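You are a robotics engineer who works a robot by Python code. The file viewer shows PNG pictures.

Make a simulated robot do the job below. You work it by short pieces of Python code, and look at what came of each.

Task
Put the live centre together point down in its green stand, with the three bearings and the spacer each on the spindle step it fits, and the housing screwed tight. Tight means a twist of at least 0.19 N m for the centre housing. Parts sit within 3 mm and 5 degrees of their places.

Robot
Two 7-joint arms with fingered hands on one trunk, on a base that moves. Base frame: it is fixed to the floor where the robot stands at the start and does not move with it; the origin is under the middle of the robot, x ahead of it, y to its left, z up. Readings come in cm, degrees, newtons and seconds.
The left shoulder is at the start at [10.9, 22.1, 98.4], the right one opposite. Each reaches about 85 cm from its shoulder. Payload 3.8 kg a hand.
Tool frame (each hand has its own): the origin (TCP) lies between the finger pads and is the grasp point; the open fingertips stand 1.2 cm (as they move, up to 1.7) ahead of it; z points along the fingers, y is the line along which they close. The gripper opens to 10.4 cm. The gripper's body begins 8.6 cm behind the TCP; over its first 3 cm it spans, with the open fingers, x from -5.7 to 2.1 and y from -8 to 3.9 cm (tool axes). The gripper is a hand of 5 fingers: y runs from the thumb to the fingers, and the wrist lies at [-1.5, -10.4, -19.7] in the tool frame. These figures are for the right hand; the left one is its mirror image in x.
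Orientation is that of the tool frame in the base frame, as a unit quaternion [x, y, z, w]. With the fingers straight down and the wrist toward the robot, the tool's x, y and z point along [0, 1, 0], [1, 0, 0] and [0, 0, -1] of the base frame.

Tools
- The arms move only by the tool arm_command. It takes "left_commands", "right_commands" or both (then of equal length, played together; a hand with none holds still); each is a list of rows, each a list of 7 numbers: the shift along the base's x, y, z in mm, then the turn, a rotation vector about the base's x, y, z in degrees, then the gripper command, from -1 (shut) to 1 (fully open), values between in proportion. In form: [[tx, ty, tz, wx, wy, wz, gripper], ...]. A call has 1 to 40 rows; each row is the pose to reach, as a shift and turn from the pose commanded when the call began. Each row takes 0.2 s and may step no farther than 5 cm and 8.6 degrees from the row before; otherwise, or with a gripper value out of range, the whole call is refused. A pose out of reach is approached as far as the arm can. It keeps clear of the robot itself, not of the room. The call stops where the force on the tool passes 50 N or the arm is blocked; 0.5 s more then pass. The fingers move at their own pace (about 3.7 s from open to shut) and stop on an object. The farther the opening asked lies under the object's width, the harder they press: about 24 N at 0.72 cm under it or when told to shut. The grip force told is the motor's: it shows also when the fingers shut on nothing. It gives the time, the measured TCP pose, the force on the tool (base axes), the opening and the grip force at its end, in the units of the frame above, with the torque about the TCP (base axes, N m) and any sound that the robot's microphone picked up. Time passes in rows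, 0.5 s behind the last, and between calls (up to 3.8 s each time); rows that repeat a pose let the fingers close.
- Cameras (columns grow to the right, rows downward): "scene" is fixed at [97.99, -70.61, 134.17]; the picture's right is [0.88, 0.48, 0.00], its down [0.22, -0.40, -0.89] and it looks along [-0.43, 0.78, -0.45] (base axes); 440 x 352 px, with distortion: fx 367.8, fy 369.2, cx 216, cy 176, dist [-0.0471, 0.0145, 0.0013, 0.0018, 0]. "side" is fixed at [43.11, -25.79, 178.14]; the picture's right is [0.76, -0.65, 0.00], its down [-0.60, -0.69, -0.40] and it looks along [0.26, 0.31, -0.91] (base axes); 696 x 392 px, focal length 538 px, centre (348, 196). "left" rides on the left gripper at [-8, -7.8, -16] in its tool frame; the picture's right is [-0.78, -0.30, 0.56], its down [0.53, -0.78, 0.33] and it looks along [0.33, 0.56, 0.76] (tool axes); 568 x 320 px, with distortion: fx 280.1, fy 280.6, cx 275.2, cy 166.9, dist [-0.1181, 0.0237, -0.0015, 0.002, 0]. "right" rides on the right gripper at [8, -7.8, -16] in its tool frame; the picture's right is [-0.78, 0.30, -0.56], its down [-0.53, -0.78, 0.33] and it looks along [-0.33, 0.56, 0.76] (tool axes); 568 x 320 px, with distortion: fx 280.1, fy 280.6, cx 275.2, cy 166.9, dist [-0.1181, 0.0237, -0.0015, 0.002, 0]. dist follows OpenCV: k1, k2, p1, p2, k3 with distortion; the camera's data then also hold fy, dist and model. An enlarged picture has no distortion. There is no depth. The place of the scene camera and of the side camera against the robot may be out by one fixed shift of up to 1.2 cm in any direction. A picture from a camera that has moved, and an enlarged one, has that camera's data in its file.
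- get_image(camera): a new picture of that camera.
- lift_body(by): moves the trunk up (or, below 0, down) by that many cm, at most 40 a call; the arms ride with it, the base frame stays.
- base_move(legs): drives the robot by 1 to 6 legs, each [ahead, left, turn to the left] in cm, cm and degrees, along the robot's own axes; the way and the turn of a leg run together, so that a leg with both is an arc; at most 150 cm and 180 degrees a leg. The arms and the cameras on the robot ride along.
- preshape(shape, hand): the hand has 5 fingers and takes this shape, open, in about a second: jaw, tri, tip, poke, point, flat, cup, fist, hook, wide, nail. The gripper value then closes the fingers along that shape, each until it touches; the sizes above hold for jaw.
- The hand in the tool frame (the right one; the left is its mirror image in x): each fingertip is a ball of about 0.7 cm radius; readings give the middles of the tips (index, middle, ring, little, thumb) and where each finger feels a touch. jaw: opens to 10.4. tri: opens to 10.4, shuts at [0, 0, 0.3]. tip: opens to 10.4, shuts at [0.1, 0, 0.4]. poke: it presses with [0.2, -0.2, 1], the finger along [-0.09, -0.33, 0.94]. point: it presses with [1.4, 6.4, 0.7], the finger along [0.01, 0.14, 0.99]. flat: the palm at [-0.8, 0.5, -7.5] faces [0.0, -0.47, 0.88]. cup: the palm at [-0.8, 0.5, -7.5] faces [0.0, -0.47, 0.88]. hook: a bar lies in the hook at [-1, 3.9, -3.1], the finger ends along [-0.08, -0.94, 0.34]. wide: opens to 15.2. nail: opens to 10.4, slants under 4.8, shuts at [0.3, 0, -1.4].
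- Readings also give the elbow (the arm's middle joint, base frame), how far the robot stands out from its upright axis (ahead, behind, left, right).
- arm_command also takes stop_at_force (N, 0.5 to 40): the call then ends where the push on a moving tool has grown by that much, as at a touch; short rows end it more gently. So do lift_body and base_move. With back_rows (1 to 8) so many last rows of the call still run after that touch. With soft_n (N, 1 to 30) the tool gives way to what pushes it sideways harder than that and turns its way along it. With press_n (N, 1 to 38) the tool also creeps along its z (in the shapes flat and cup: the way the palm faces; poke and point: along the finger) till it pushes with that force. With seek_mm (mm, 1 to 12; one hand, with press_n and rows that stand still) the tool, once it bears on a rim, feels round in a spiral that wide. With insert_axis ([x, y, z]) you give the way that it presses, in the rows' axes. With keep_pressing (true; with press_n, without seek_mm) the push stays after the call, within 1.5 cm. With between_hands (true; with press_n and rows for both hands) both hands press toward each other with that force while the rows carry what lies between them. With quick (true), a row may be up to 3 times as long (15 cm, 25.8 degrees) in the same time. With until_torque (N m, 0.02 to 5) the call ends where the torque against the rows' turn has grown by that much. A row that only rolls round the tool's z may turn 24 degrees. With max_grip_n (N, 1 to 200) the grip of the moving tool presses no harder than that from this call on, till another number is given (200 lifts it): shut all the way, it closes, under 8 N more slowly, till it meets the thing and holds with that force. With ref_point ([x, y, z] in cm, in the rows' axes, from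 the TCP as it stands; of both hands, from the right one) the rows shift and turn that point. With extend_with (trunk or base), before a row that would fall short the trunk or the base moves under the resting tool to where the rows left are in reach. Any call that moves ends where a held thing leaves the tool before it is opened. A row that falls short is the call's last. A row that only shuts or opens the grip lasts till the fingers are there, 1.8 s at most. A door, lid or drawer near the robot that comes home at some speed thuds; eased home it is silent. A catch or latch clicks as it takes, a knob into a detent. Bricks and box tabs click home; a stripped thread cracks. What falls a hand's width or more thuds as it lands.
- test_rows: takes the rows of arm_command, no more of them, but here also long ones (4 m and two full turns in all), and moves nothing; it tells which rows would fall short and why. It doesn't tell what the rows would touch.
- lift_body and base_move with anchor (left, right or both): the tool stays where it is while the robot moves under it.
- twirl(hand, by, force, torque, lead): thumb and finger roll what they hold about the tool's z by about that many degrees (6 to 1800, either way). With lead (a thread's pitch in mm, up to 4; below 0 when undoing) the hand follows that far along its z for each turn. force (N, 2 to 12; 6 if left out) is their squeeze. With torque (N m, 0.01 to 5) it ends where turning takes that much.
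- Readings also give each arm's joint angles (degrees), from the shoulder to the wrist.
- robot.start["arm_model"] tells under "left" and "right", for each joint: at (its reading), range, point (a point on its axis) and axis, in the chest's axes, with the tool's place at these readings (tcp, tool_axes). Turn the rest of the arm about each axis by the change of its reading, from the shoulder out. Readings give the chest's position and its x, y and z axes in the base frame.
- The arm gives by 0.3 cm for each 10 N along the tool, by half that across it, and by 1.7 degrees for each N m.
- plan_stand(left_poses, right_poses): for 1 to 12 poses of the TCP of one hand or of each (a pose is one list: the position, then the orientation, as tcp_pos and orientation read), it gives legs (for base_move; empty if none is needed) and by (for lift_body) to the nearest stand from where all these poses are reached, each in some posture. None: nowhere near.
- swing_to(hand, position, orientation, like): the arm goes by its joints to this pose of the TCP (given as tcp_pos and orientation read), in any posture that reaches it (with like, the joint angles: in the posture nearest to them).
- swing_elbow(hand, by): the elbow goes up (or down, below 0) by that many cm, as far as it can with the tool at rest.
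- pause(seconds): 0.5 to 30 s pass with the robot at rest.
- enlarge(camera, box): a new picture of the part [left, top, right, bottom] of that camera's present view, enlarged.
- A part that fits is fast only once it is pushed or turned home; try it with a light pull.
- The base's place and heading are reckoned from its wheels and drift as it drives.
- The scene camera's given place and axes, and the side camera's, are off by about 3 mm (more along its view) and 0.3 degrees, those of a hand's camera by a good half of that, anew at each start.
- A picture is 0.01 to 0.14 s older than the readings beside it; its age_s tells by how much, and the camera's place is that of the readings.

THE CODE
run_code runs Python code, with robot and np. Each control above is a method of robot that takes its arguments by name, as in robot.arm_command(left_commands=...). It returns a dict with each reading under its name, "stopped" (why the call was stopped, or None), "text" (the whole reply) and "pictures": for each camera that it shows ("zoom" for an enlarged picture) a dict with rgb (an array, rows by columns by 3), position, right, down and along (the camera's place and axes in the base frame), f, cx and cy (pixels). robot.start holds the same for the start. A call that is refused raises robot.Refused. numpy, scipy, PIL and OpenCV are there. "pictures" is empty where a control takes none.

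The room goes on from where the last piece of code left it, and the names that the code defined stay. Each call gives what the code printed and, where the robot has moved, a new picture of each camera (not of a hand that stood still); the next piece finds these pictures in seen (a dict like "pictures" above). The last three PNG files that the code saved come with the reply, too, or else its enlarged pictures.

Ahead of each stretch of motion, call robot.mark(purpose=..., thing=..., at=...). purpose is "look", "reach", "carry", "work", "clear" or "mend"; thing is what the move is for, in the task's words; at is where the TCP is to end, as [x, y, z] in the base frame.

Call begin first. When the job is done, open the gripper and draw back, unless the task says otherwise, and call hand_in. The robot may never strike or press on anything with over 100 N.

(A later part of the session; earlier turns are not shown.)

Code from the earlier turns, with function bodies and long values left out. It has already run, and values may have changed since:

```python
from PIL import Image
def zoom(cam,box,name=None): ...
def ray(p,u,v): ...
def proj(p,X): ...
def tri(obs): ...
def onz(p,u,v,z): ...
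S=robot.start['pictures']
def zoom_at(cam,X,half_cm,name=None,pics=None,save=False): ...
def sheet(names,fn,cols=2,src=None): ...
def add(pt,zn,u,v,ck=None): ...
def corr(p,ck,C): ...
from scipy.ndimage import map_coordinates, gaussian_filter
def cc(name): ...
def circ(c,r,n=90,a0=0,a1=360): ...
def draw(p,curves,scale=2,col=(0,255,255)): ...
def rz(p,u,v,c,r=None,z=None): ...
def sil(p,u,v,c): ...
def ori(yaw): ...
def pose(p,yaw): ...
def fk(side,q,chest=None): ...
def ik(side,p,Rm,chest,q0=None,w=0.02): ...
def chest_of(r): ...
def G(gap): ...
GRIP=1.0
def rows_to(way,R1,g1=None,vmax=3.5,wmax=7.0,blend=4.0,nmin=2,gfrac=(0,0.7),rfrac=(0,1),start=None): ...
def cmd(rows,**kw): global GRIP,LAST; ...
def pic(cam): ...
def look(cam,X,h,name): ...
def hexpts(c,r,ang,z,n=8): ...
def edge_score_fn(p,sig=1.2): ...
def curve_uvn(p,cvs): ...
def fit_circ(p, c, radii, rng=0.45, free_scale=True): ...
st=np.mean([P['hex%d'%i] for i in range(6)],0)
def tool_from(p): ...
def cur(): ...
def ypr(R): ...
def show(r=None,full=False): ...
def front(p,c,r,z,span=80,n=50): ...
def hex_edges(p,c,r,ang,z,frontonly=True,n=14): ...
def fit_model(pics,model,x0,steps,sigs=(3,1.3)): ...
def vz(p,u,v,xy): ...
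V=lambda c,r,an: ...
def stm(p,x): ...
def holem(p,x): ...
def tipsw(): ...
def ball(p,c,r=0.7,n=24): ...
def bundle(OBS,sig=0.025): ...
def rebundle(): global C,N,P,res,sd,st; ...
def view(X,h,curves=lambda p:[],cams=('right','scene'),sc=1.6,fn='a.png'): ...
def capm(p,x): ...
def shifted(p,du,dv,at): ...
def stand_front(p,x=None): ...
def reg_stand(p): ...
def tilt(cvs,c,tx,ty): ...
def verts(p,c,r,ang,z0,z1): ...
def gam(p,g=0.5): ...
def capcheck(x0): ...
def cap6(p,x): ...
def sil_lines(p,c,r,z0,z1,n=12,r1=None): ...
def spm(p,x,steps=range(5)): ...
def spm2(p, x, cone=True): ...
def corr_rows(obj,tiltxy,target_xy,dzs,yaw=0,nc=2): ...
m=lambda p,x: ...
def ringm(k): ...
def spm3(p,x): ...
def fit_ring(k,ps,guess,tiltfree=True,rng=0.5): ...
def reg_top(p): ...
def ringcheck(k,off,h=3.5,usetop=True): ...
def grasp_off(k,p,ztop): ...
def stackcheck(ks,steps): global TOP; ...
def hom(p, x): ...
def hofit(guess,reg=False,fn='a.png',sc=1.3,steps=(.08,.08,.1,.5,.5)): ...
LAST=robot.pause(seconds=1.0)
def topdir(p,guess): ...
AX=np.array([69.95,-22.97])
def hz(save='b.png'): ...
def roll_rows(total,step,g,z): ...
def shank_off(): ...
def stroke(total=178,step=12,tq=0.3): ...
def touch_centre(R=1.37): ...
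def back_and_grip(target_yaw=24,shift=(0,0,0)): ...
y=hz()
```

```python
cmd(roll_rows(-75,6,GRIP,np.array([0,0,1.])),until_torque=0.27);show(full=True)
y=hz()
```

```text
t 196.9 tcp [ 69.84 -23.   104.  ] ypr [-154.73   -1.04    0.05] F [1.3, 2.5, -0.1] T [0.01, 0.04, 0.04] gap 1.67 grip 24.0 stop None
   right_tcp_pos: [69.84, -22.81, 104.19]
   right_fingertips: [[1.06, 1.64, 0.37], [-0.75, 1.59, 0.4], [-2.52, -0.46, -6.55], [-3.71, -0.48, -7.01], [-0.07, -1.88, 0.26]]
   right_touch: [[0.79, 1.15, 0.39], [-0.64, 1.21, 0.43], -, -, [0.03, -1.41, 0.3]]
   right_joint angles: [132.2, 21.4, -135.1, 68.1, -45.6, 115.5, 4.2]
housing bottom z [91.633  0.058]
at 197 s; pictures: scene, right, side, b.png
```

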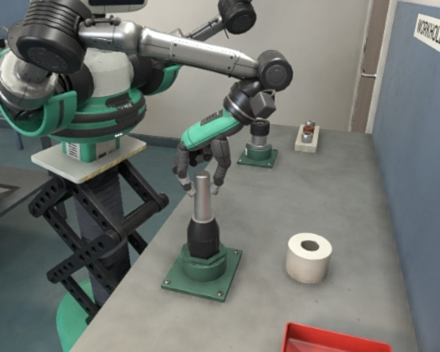

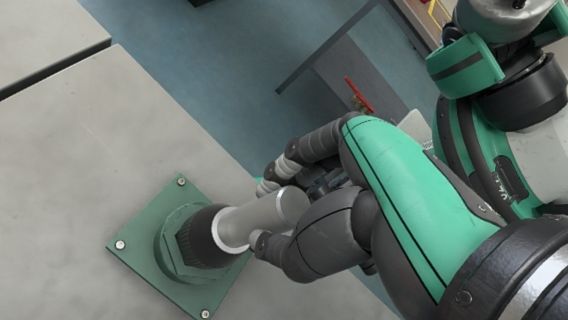

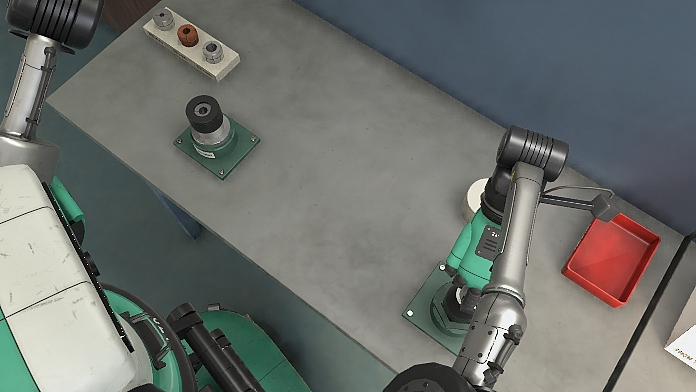

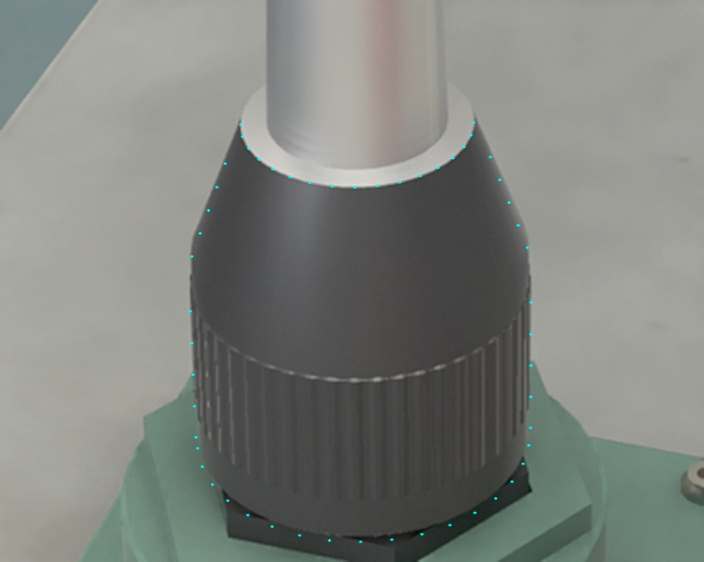

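```python
back_and_grip(target_yaw=24)
cmd([[0,0,0,0,0,0,-1]],max_grip_n=200);show()
cmd(roll_rows(-178,8,GRIP,np.array([0,0,1.])),until_torque=0.14);show(full=True)
y=hz()
```

```text
t 201.9 tcp [ 69.7  -23.   104.14] ypr [24.13 -0.79  0.36] F [0.5, -0.6, -0.6] T [0.02, 0.02, -0.01] gap 3.76 grip 0.0 stop None
t 203.5 tcp [ 69.71 -22.95 104.09] ypr [24.17 -0.74  0.39] F [-1.5, 0.8, 0.6] T [-0.03, 0.02, 0.05] gap 1.89 grip 24.1 stop None
t 208.7 tcp [ 69.99 -23.3  103.92] ypr [-153.87   -0.97    0.25] F [1.1, -0.1, -0.3] T [-0.01, 0.0, 0.04] gap 1.85 grip 16.5 stop None
   right_tcp_pos: [70.02, -23.09, 104.05]
   right_fingertips: [[0.87, 1.59, 0.49], [-1.03, 1.68, 0.4], [-2.48, -0.46, -6.53], [-3.73, -0.51, -7.04], [-0.02, -1.81, 0.26]]
   right_touch: [[0.65, 1.3, 0.39], [-0.82, 1.33, 0.37], -, -, [0.04, -1.36, 0.31]]
   right_joint angles: [131.8, 21.5, -134.4, 68.1, -46.8, 115.6, 3.8]
housing bottom z [91.556  0.056]
at 209 s; pictures: scene, side, b.png
```

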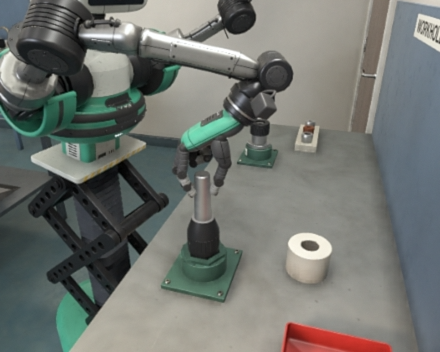

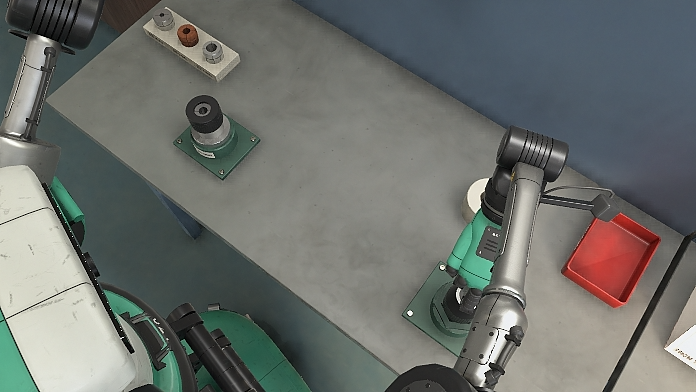

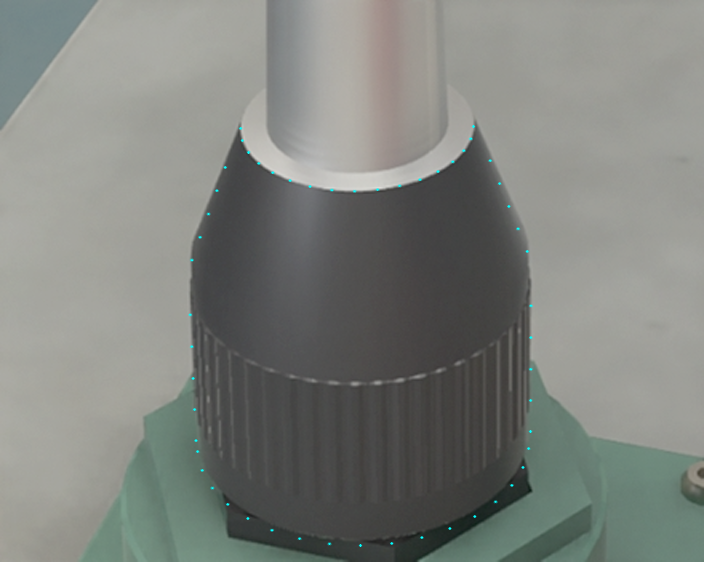

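```python
back_and_grip(target_yaw=24,shift=(0,0,-5))
cmd([[0,0,0,0,0,0,-1]],max_grip_n=200);show()
rows=roll_rows(-130,7,GRIP,np.array([0,0,1.]))
for r in rows: r[2]=r[5]/360*1.5
cmd(rows,until_torque=0.14);show(full=True)
y=hz()
```

```text
t 212.9 tcp [ 70.04 -22.93 103.55] ypr [23.83 -0.8   0.32] F [-0.1, -0.3, 0.7] T [-0.06, 0.02, 0.01] gap 3.87 grip 0.0 stop None
t 214.4 tcp [ 70.07 -22.94 103.5 ] ypr [23.75 -0.81  0.33] F [0.3, -0.1, 1.1] T [0.0, 0.01, 0.0] gap 2.08 grip 17.5 stop None
t 216.6 tcp [ 70.07 -22.94 103.59] ypr [-19.5   -0.93   0.26] F [-0.3, 0.4, 2.0] T [0.02, -0.02, 0.15] gap 1.79 grip 24.0 stop stopped in row 8 (right hand): the torque grew by the amount asked; the commanded pose is now the measured one
   right_tcp_pos: [69.92, -22.9, 103.66]
   right_fingertips: [[0.95, 1.48, 0.29], [-1.01, 1.6, 0.44], [-2.53, -0.44, -6.61], [-3.71, -0.47, -7.1], [-0.25, -1.79, 0.2]]
   right_touch: [[0.76, 1.2, 0.36], [-0.79, 1.23, 0.49], -, -, [-0.23, -1.41, 0.21]]
   right_joint angles: [141.2, 60.1, -122.5, 122.5, -107.1, 76.6, -98.5]
   stopped in row 8 (right hand): the torque grew by the amount asked; the commanded pose is now the measured one
housing bottom z [91.546  0.059]
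at 217 s; pictures: scene, right, side, b.png
```

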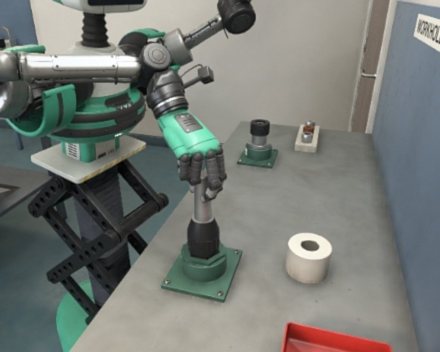

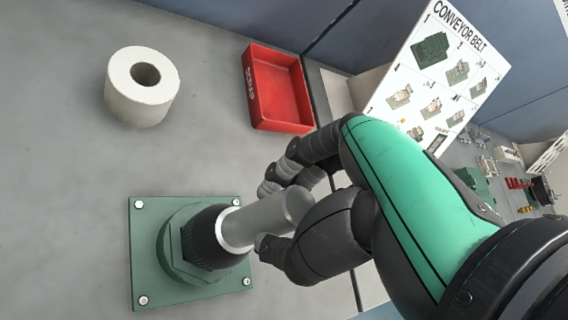

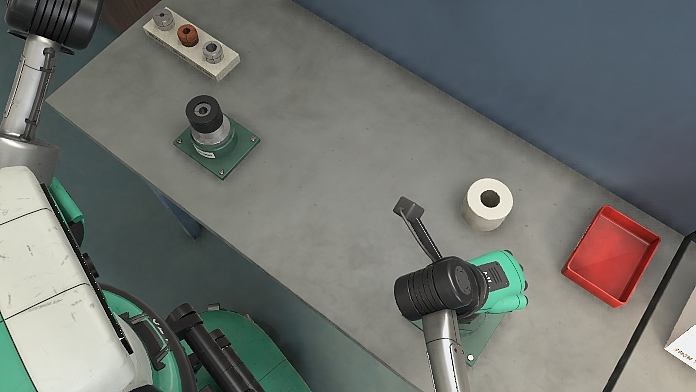

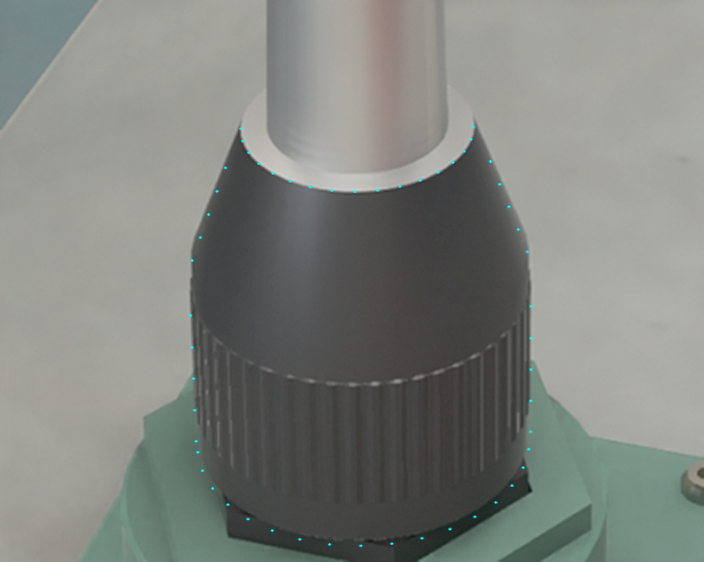

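```python
def rib_phase():
    p=gam(look('scene',np.r_[AX,93.8],3.4,'k'),.6);c=np.r_[AX+np.array([.862,.507])*y[1]]
    an=np.arange(-120,0,0.25);g=p['rgb'].astype(float).mean(2);prof=0
    for z in np.linspace(92.6,94.6,25):
        uv=proj(p,np.stack([c[0]+3*np.cos(np.radians(an)),c[1]+3*np.sin(np.radians(an)),np.full(len(an),z)],1));prof=prof+map_coordinates(g,[uv[:,1],uv[:,0]],order=1)
    prof=prof/25;prof-=gaussian_filter(prof,30);return an,prof
an,pr0=rib_phase();Ns=np.arange(20,70);F=[abs((pr0*np.exp(-1j*n*np.radians(an))).sum()) for n in Ns];NR=Ns[np.argmax(F)];print('ribs',NR,np.round(F).astype(int))
ph=lambda pr:-np.degrees(np.angle((pr*np.exp(-1j*NR*np.radians(an))).sum()))/NR
print('phase',ph(pr0))
cmd(roll_rows(-20,2.5,GRIP,np.array([0,0,1.])),until_torque=0.15);show(full=True)
print('phase',ph(rib_phase()[1]))
print([robot.get_image(camera='scene').get('right_ft_torque') for i in range(6)])
```

```text
ribs 50 [ 84 124 158 105 148 167  56 128 188  88  84 147  42 135 182  48 212 279  97 288 446 240 219 564 506 266 614 748 531 614 825 605 214 537 586 235 198 365 186
 126 282 175  54 177  98  74 146  50 138 212]
phase -0.01497800529849852
t 218.9 tcp [ 69.91 -22.97 103.6 ] ypr [-30.36  -1.14   0.42] F [-0.6, 0.2, 1.5] T [-0.03, -0.01, 0.35] gap 1.74 grip 24.0 stop stopped in row 6 (right hand): the torque grew by the amount asked; the commanded pose is now the measured one
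   right_tcp_pos: [69.94, -22.92, 103.67]
   right_fingertips: [[0.78, 1.48, 0.37], [-1.0, 1.48, 0.43], [-2.53, -0.44, -6.61], [-3.71, -0.47, -7.1], [-0.27, -1.82, 0.21]]
   right_touch: [[0.61, 1.15, 0.43], [-0.77, 1.11, 0.56], -, -, [-0.27, -1.33, 0.17]]
   right_joint angles: [140.3, 55.8, -121.8, 121.0, -106.7, 82.8, -87.0]
   stopped in row 6 (right hand): the torque grew by the amount asked; the commanded pose is now the measured one
phase -2.7700194395956528
[None, None, None, None, None, None]
at 219 s; pictures: scene, right, side, 603_zoom.png, 607_zoom.png
```

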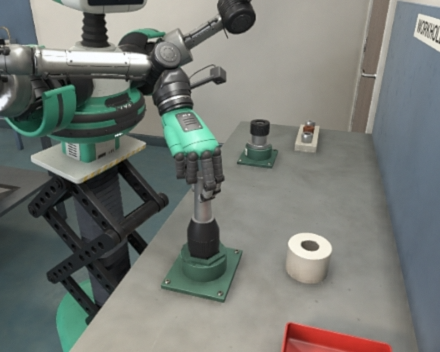

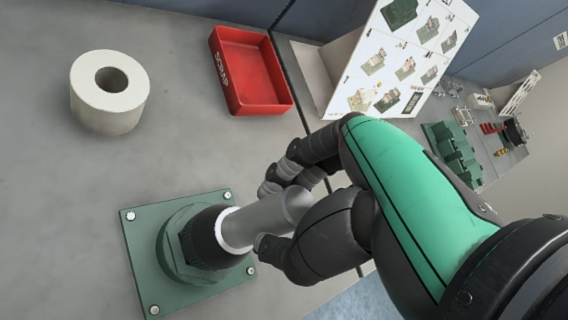

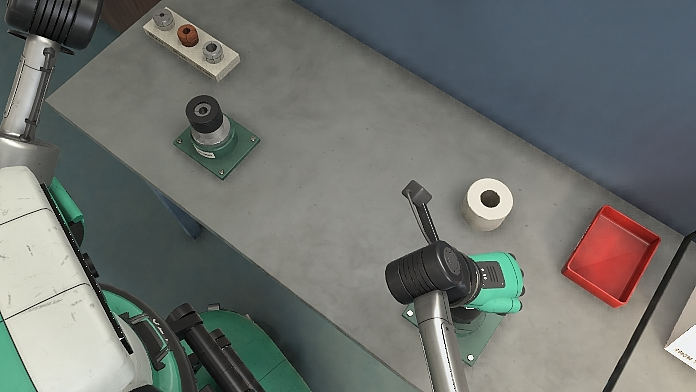

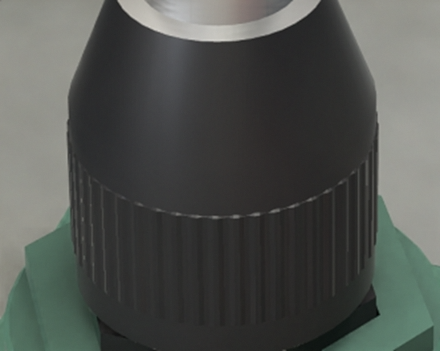

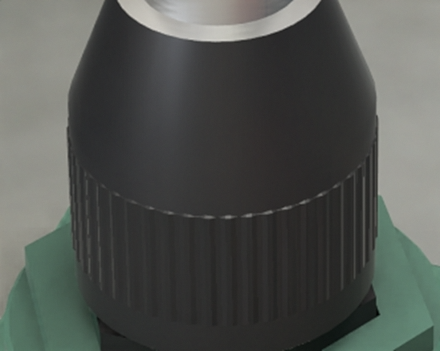

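```python
kb=look('scene',np.r_[AX,93.8],3.4,'k');phb=ph(rib_phase()[1])
robot.mark(purpose="clear",thing="centre housing",at=[63.0,-34.0,117.0])
cmd([[0,0,0,0,0,0,G(4.5)]]);show()
p0,R0=cur()
rows=rows_to([p0+[0,0,9],[63,-34,117]],None,1.0,vmax=3.0,blend=3.0,gfrac=(0,.9))
t=robot.test_rows(right_commands=rows);print(t['text'][:200])
cmd(rows);show(full=True)
print('rib phase before/after letting go',phb,ph(rib_phase()[1]));y=hz('c.png')
pf=[gam(look(c,np.r_[AX,98],10.5,'g'),.7) for c in('side','scene')]
xf=fit_model(pf,hom,np.r_[AX,91.55,0,0],(.05,.05,.05,.4,.4));print('housing',xf.round(2),'stand',st.round(2))
ka=look('scene',np.r_[AX,92.5],4.5,'k')
sheet([draw(p,[c[::2] for c in hom(p,xf)],1.1) for p in pf]+[draw(gam(ka,.6),hex_edges(ka,st,3.12,11.5,91.59),1.1)],'a.png',3)
now=pic('side')['rgb'];Image.fromarray(((now.astype(int)+S['side']['rgb'])//2).astype(np.uint8)).resize((1392,784)).save('b.png')
```

```text
t 220.6 tcp [ 69.96 -22.98 103.48] ypr [-31.02  -1.03   0.29] F [-0.5, -0.2, 0.3] T [-0.02, 0.02, -0.02] gap 4.55 grip 0.0 stop None
every row is in reach
right fingertips at the last pose, as now bent (base frame): [[66.0, -34.7, 116.8], [65.1, -36.2, 116.8], [61.1, -35.8, 122.7], [60.3, -36.7, 123.4], [60.4, -32.5, 116.9]]
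t 223.0 tcp [ 62.98 -33.99 117.25] ypr [-30.88  -1.14   0.39] F [0.0, 0.4, -0.1] T [-0.02, 0.02, 0.01] gap 10.38 grip 0.1 stop None
   right_tcp_pos: [63.06, -33.89, 117.22]
   right_fingertips: [[0.95, 5.92, 0.3], [-0.89, 5.91, 0.48], [-2.52, -0.81, -5.58], [-3.72, -0.88, -6.16], [-0.07, -5.92, 0.18]]
   right_joint angles: [154.9, 76.5, -109.9, 120.3, -97.9, 101.8, -112.8]
rib phase before/after letting go -2.765831954755086 -2.9135743396338496
housing bottom z [91.545  0.058]
housing [ 69.97 -22.9   91.62   0.26   0.21] stand [ 69.99 -22.92  91.1 ]
at 223 s; pictures: scene, right, side, c.png, b.png
```

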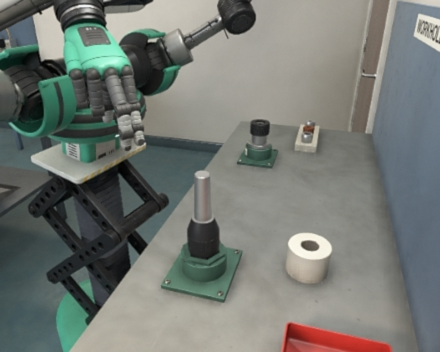

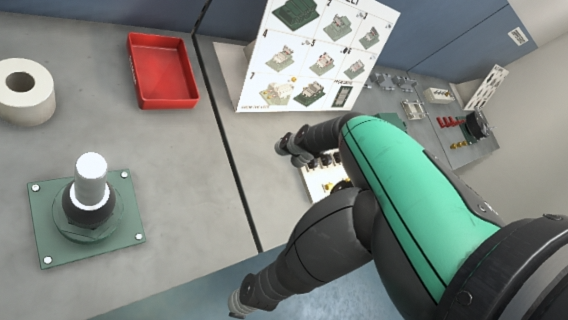

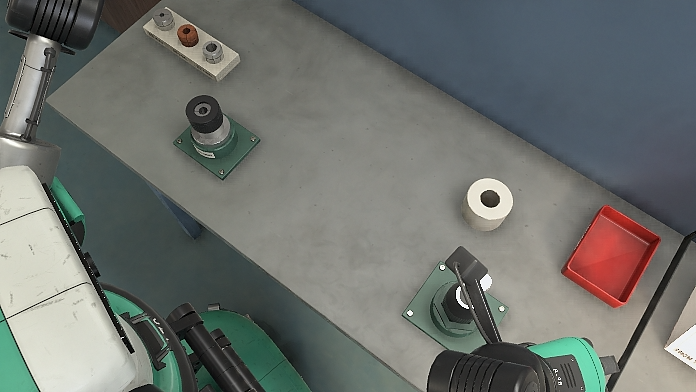

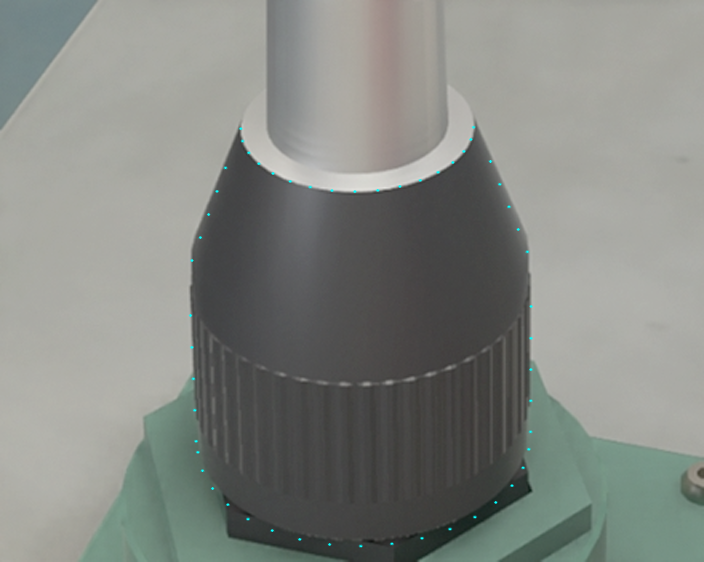

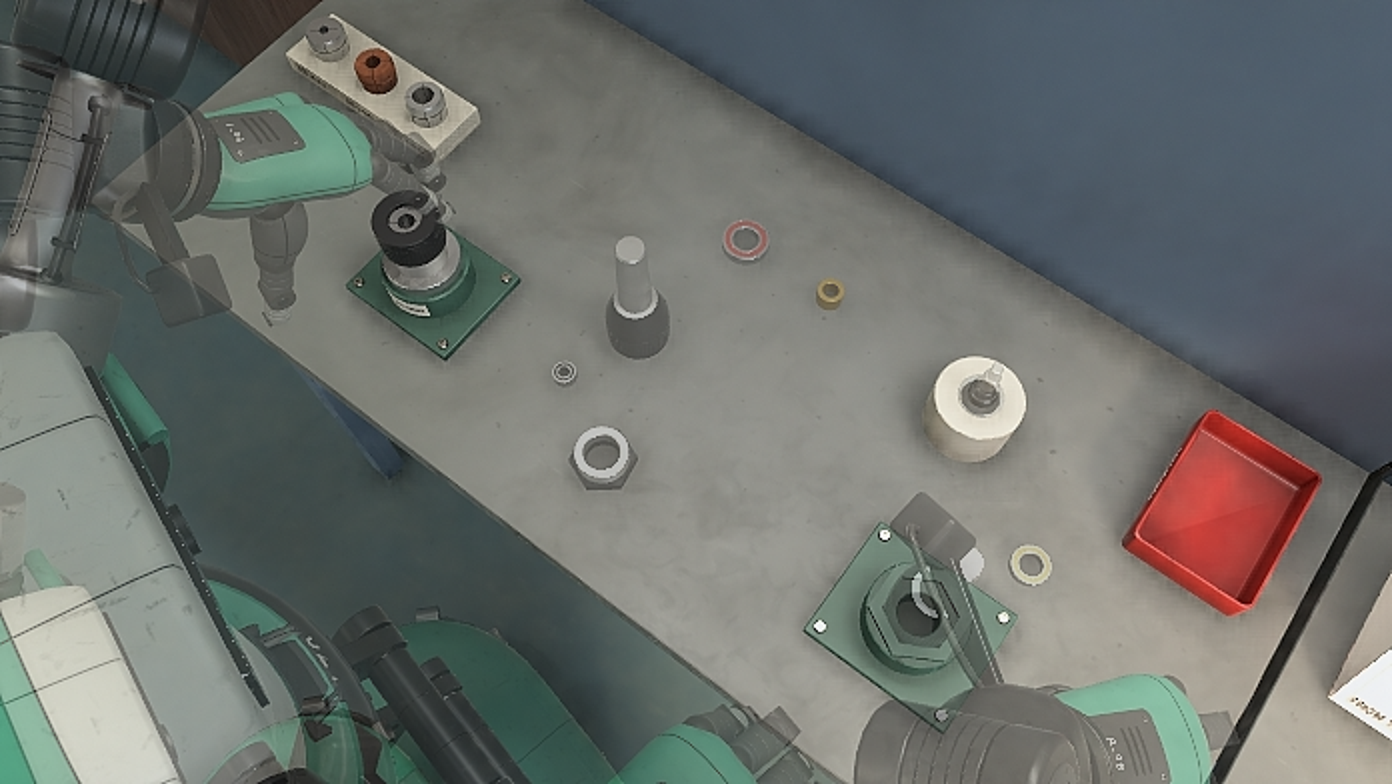

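Request:
hand_in()

```text
Handed in.
```

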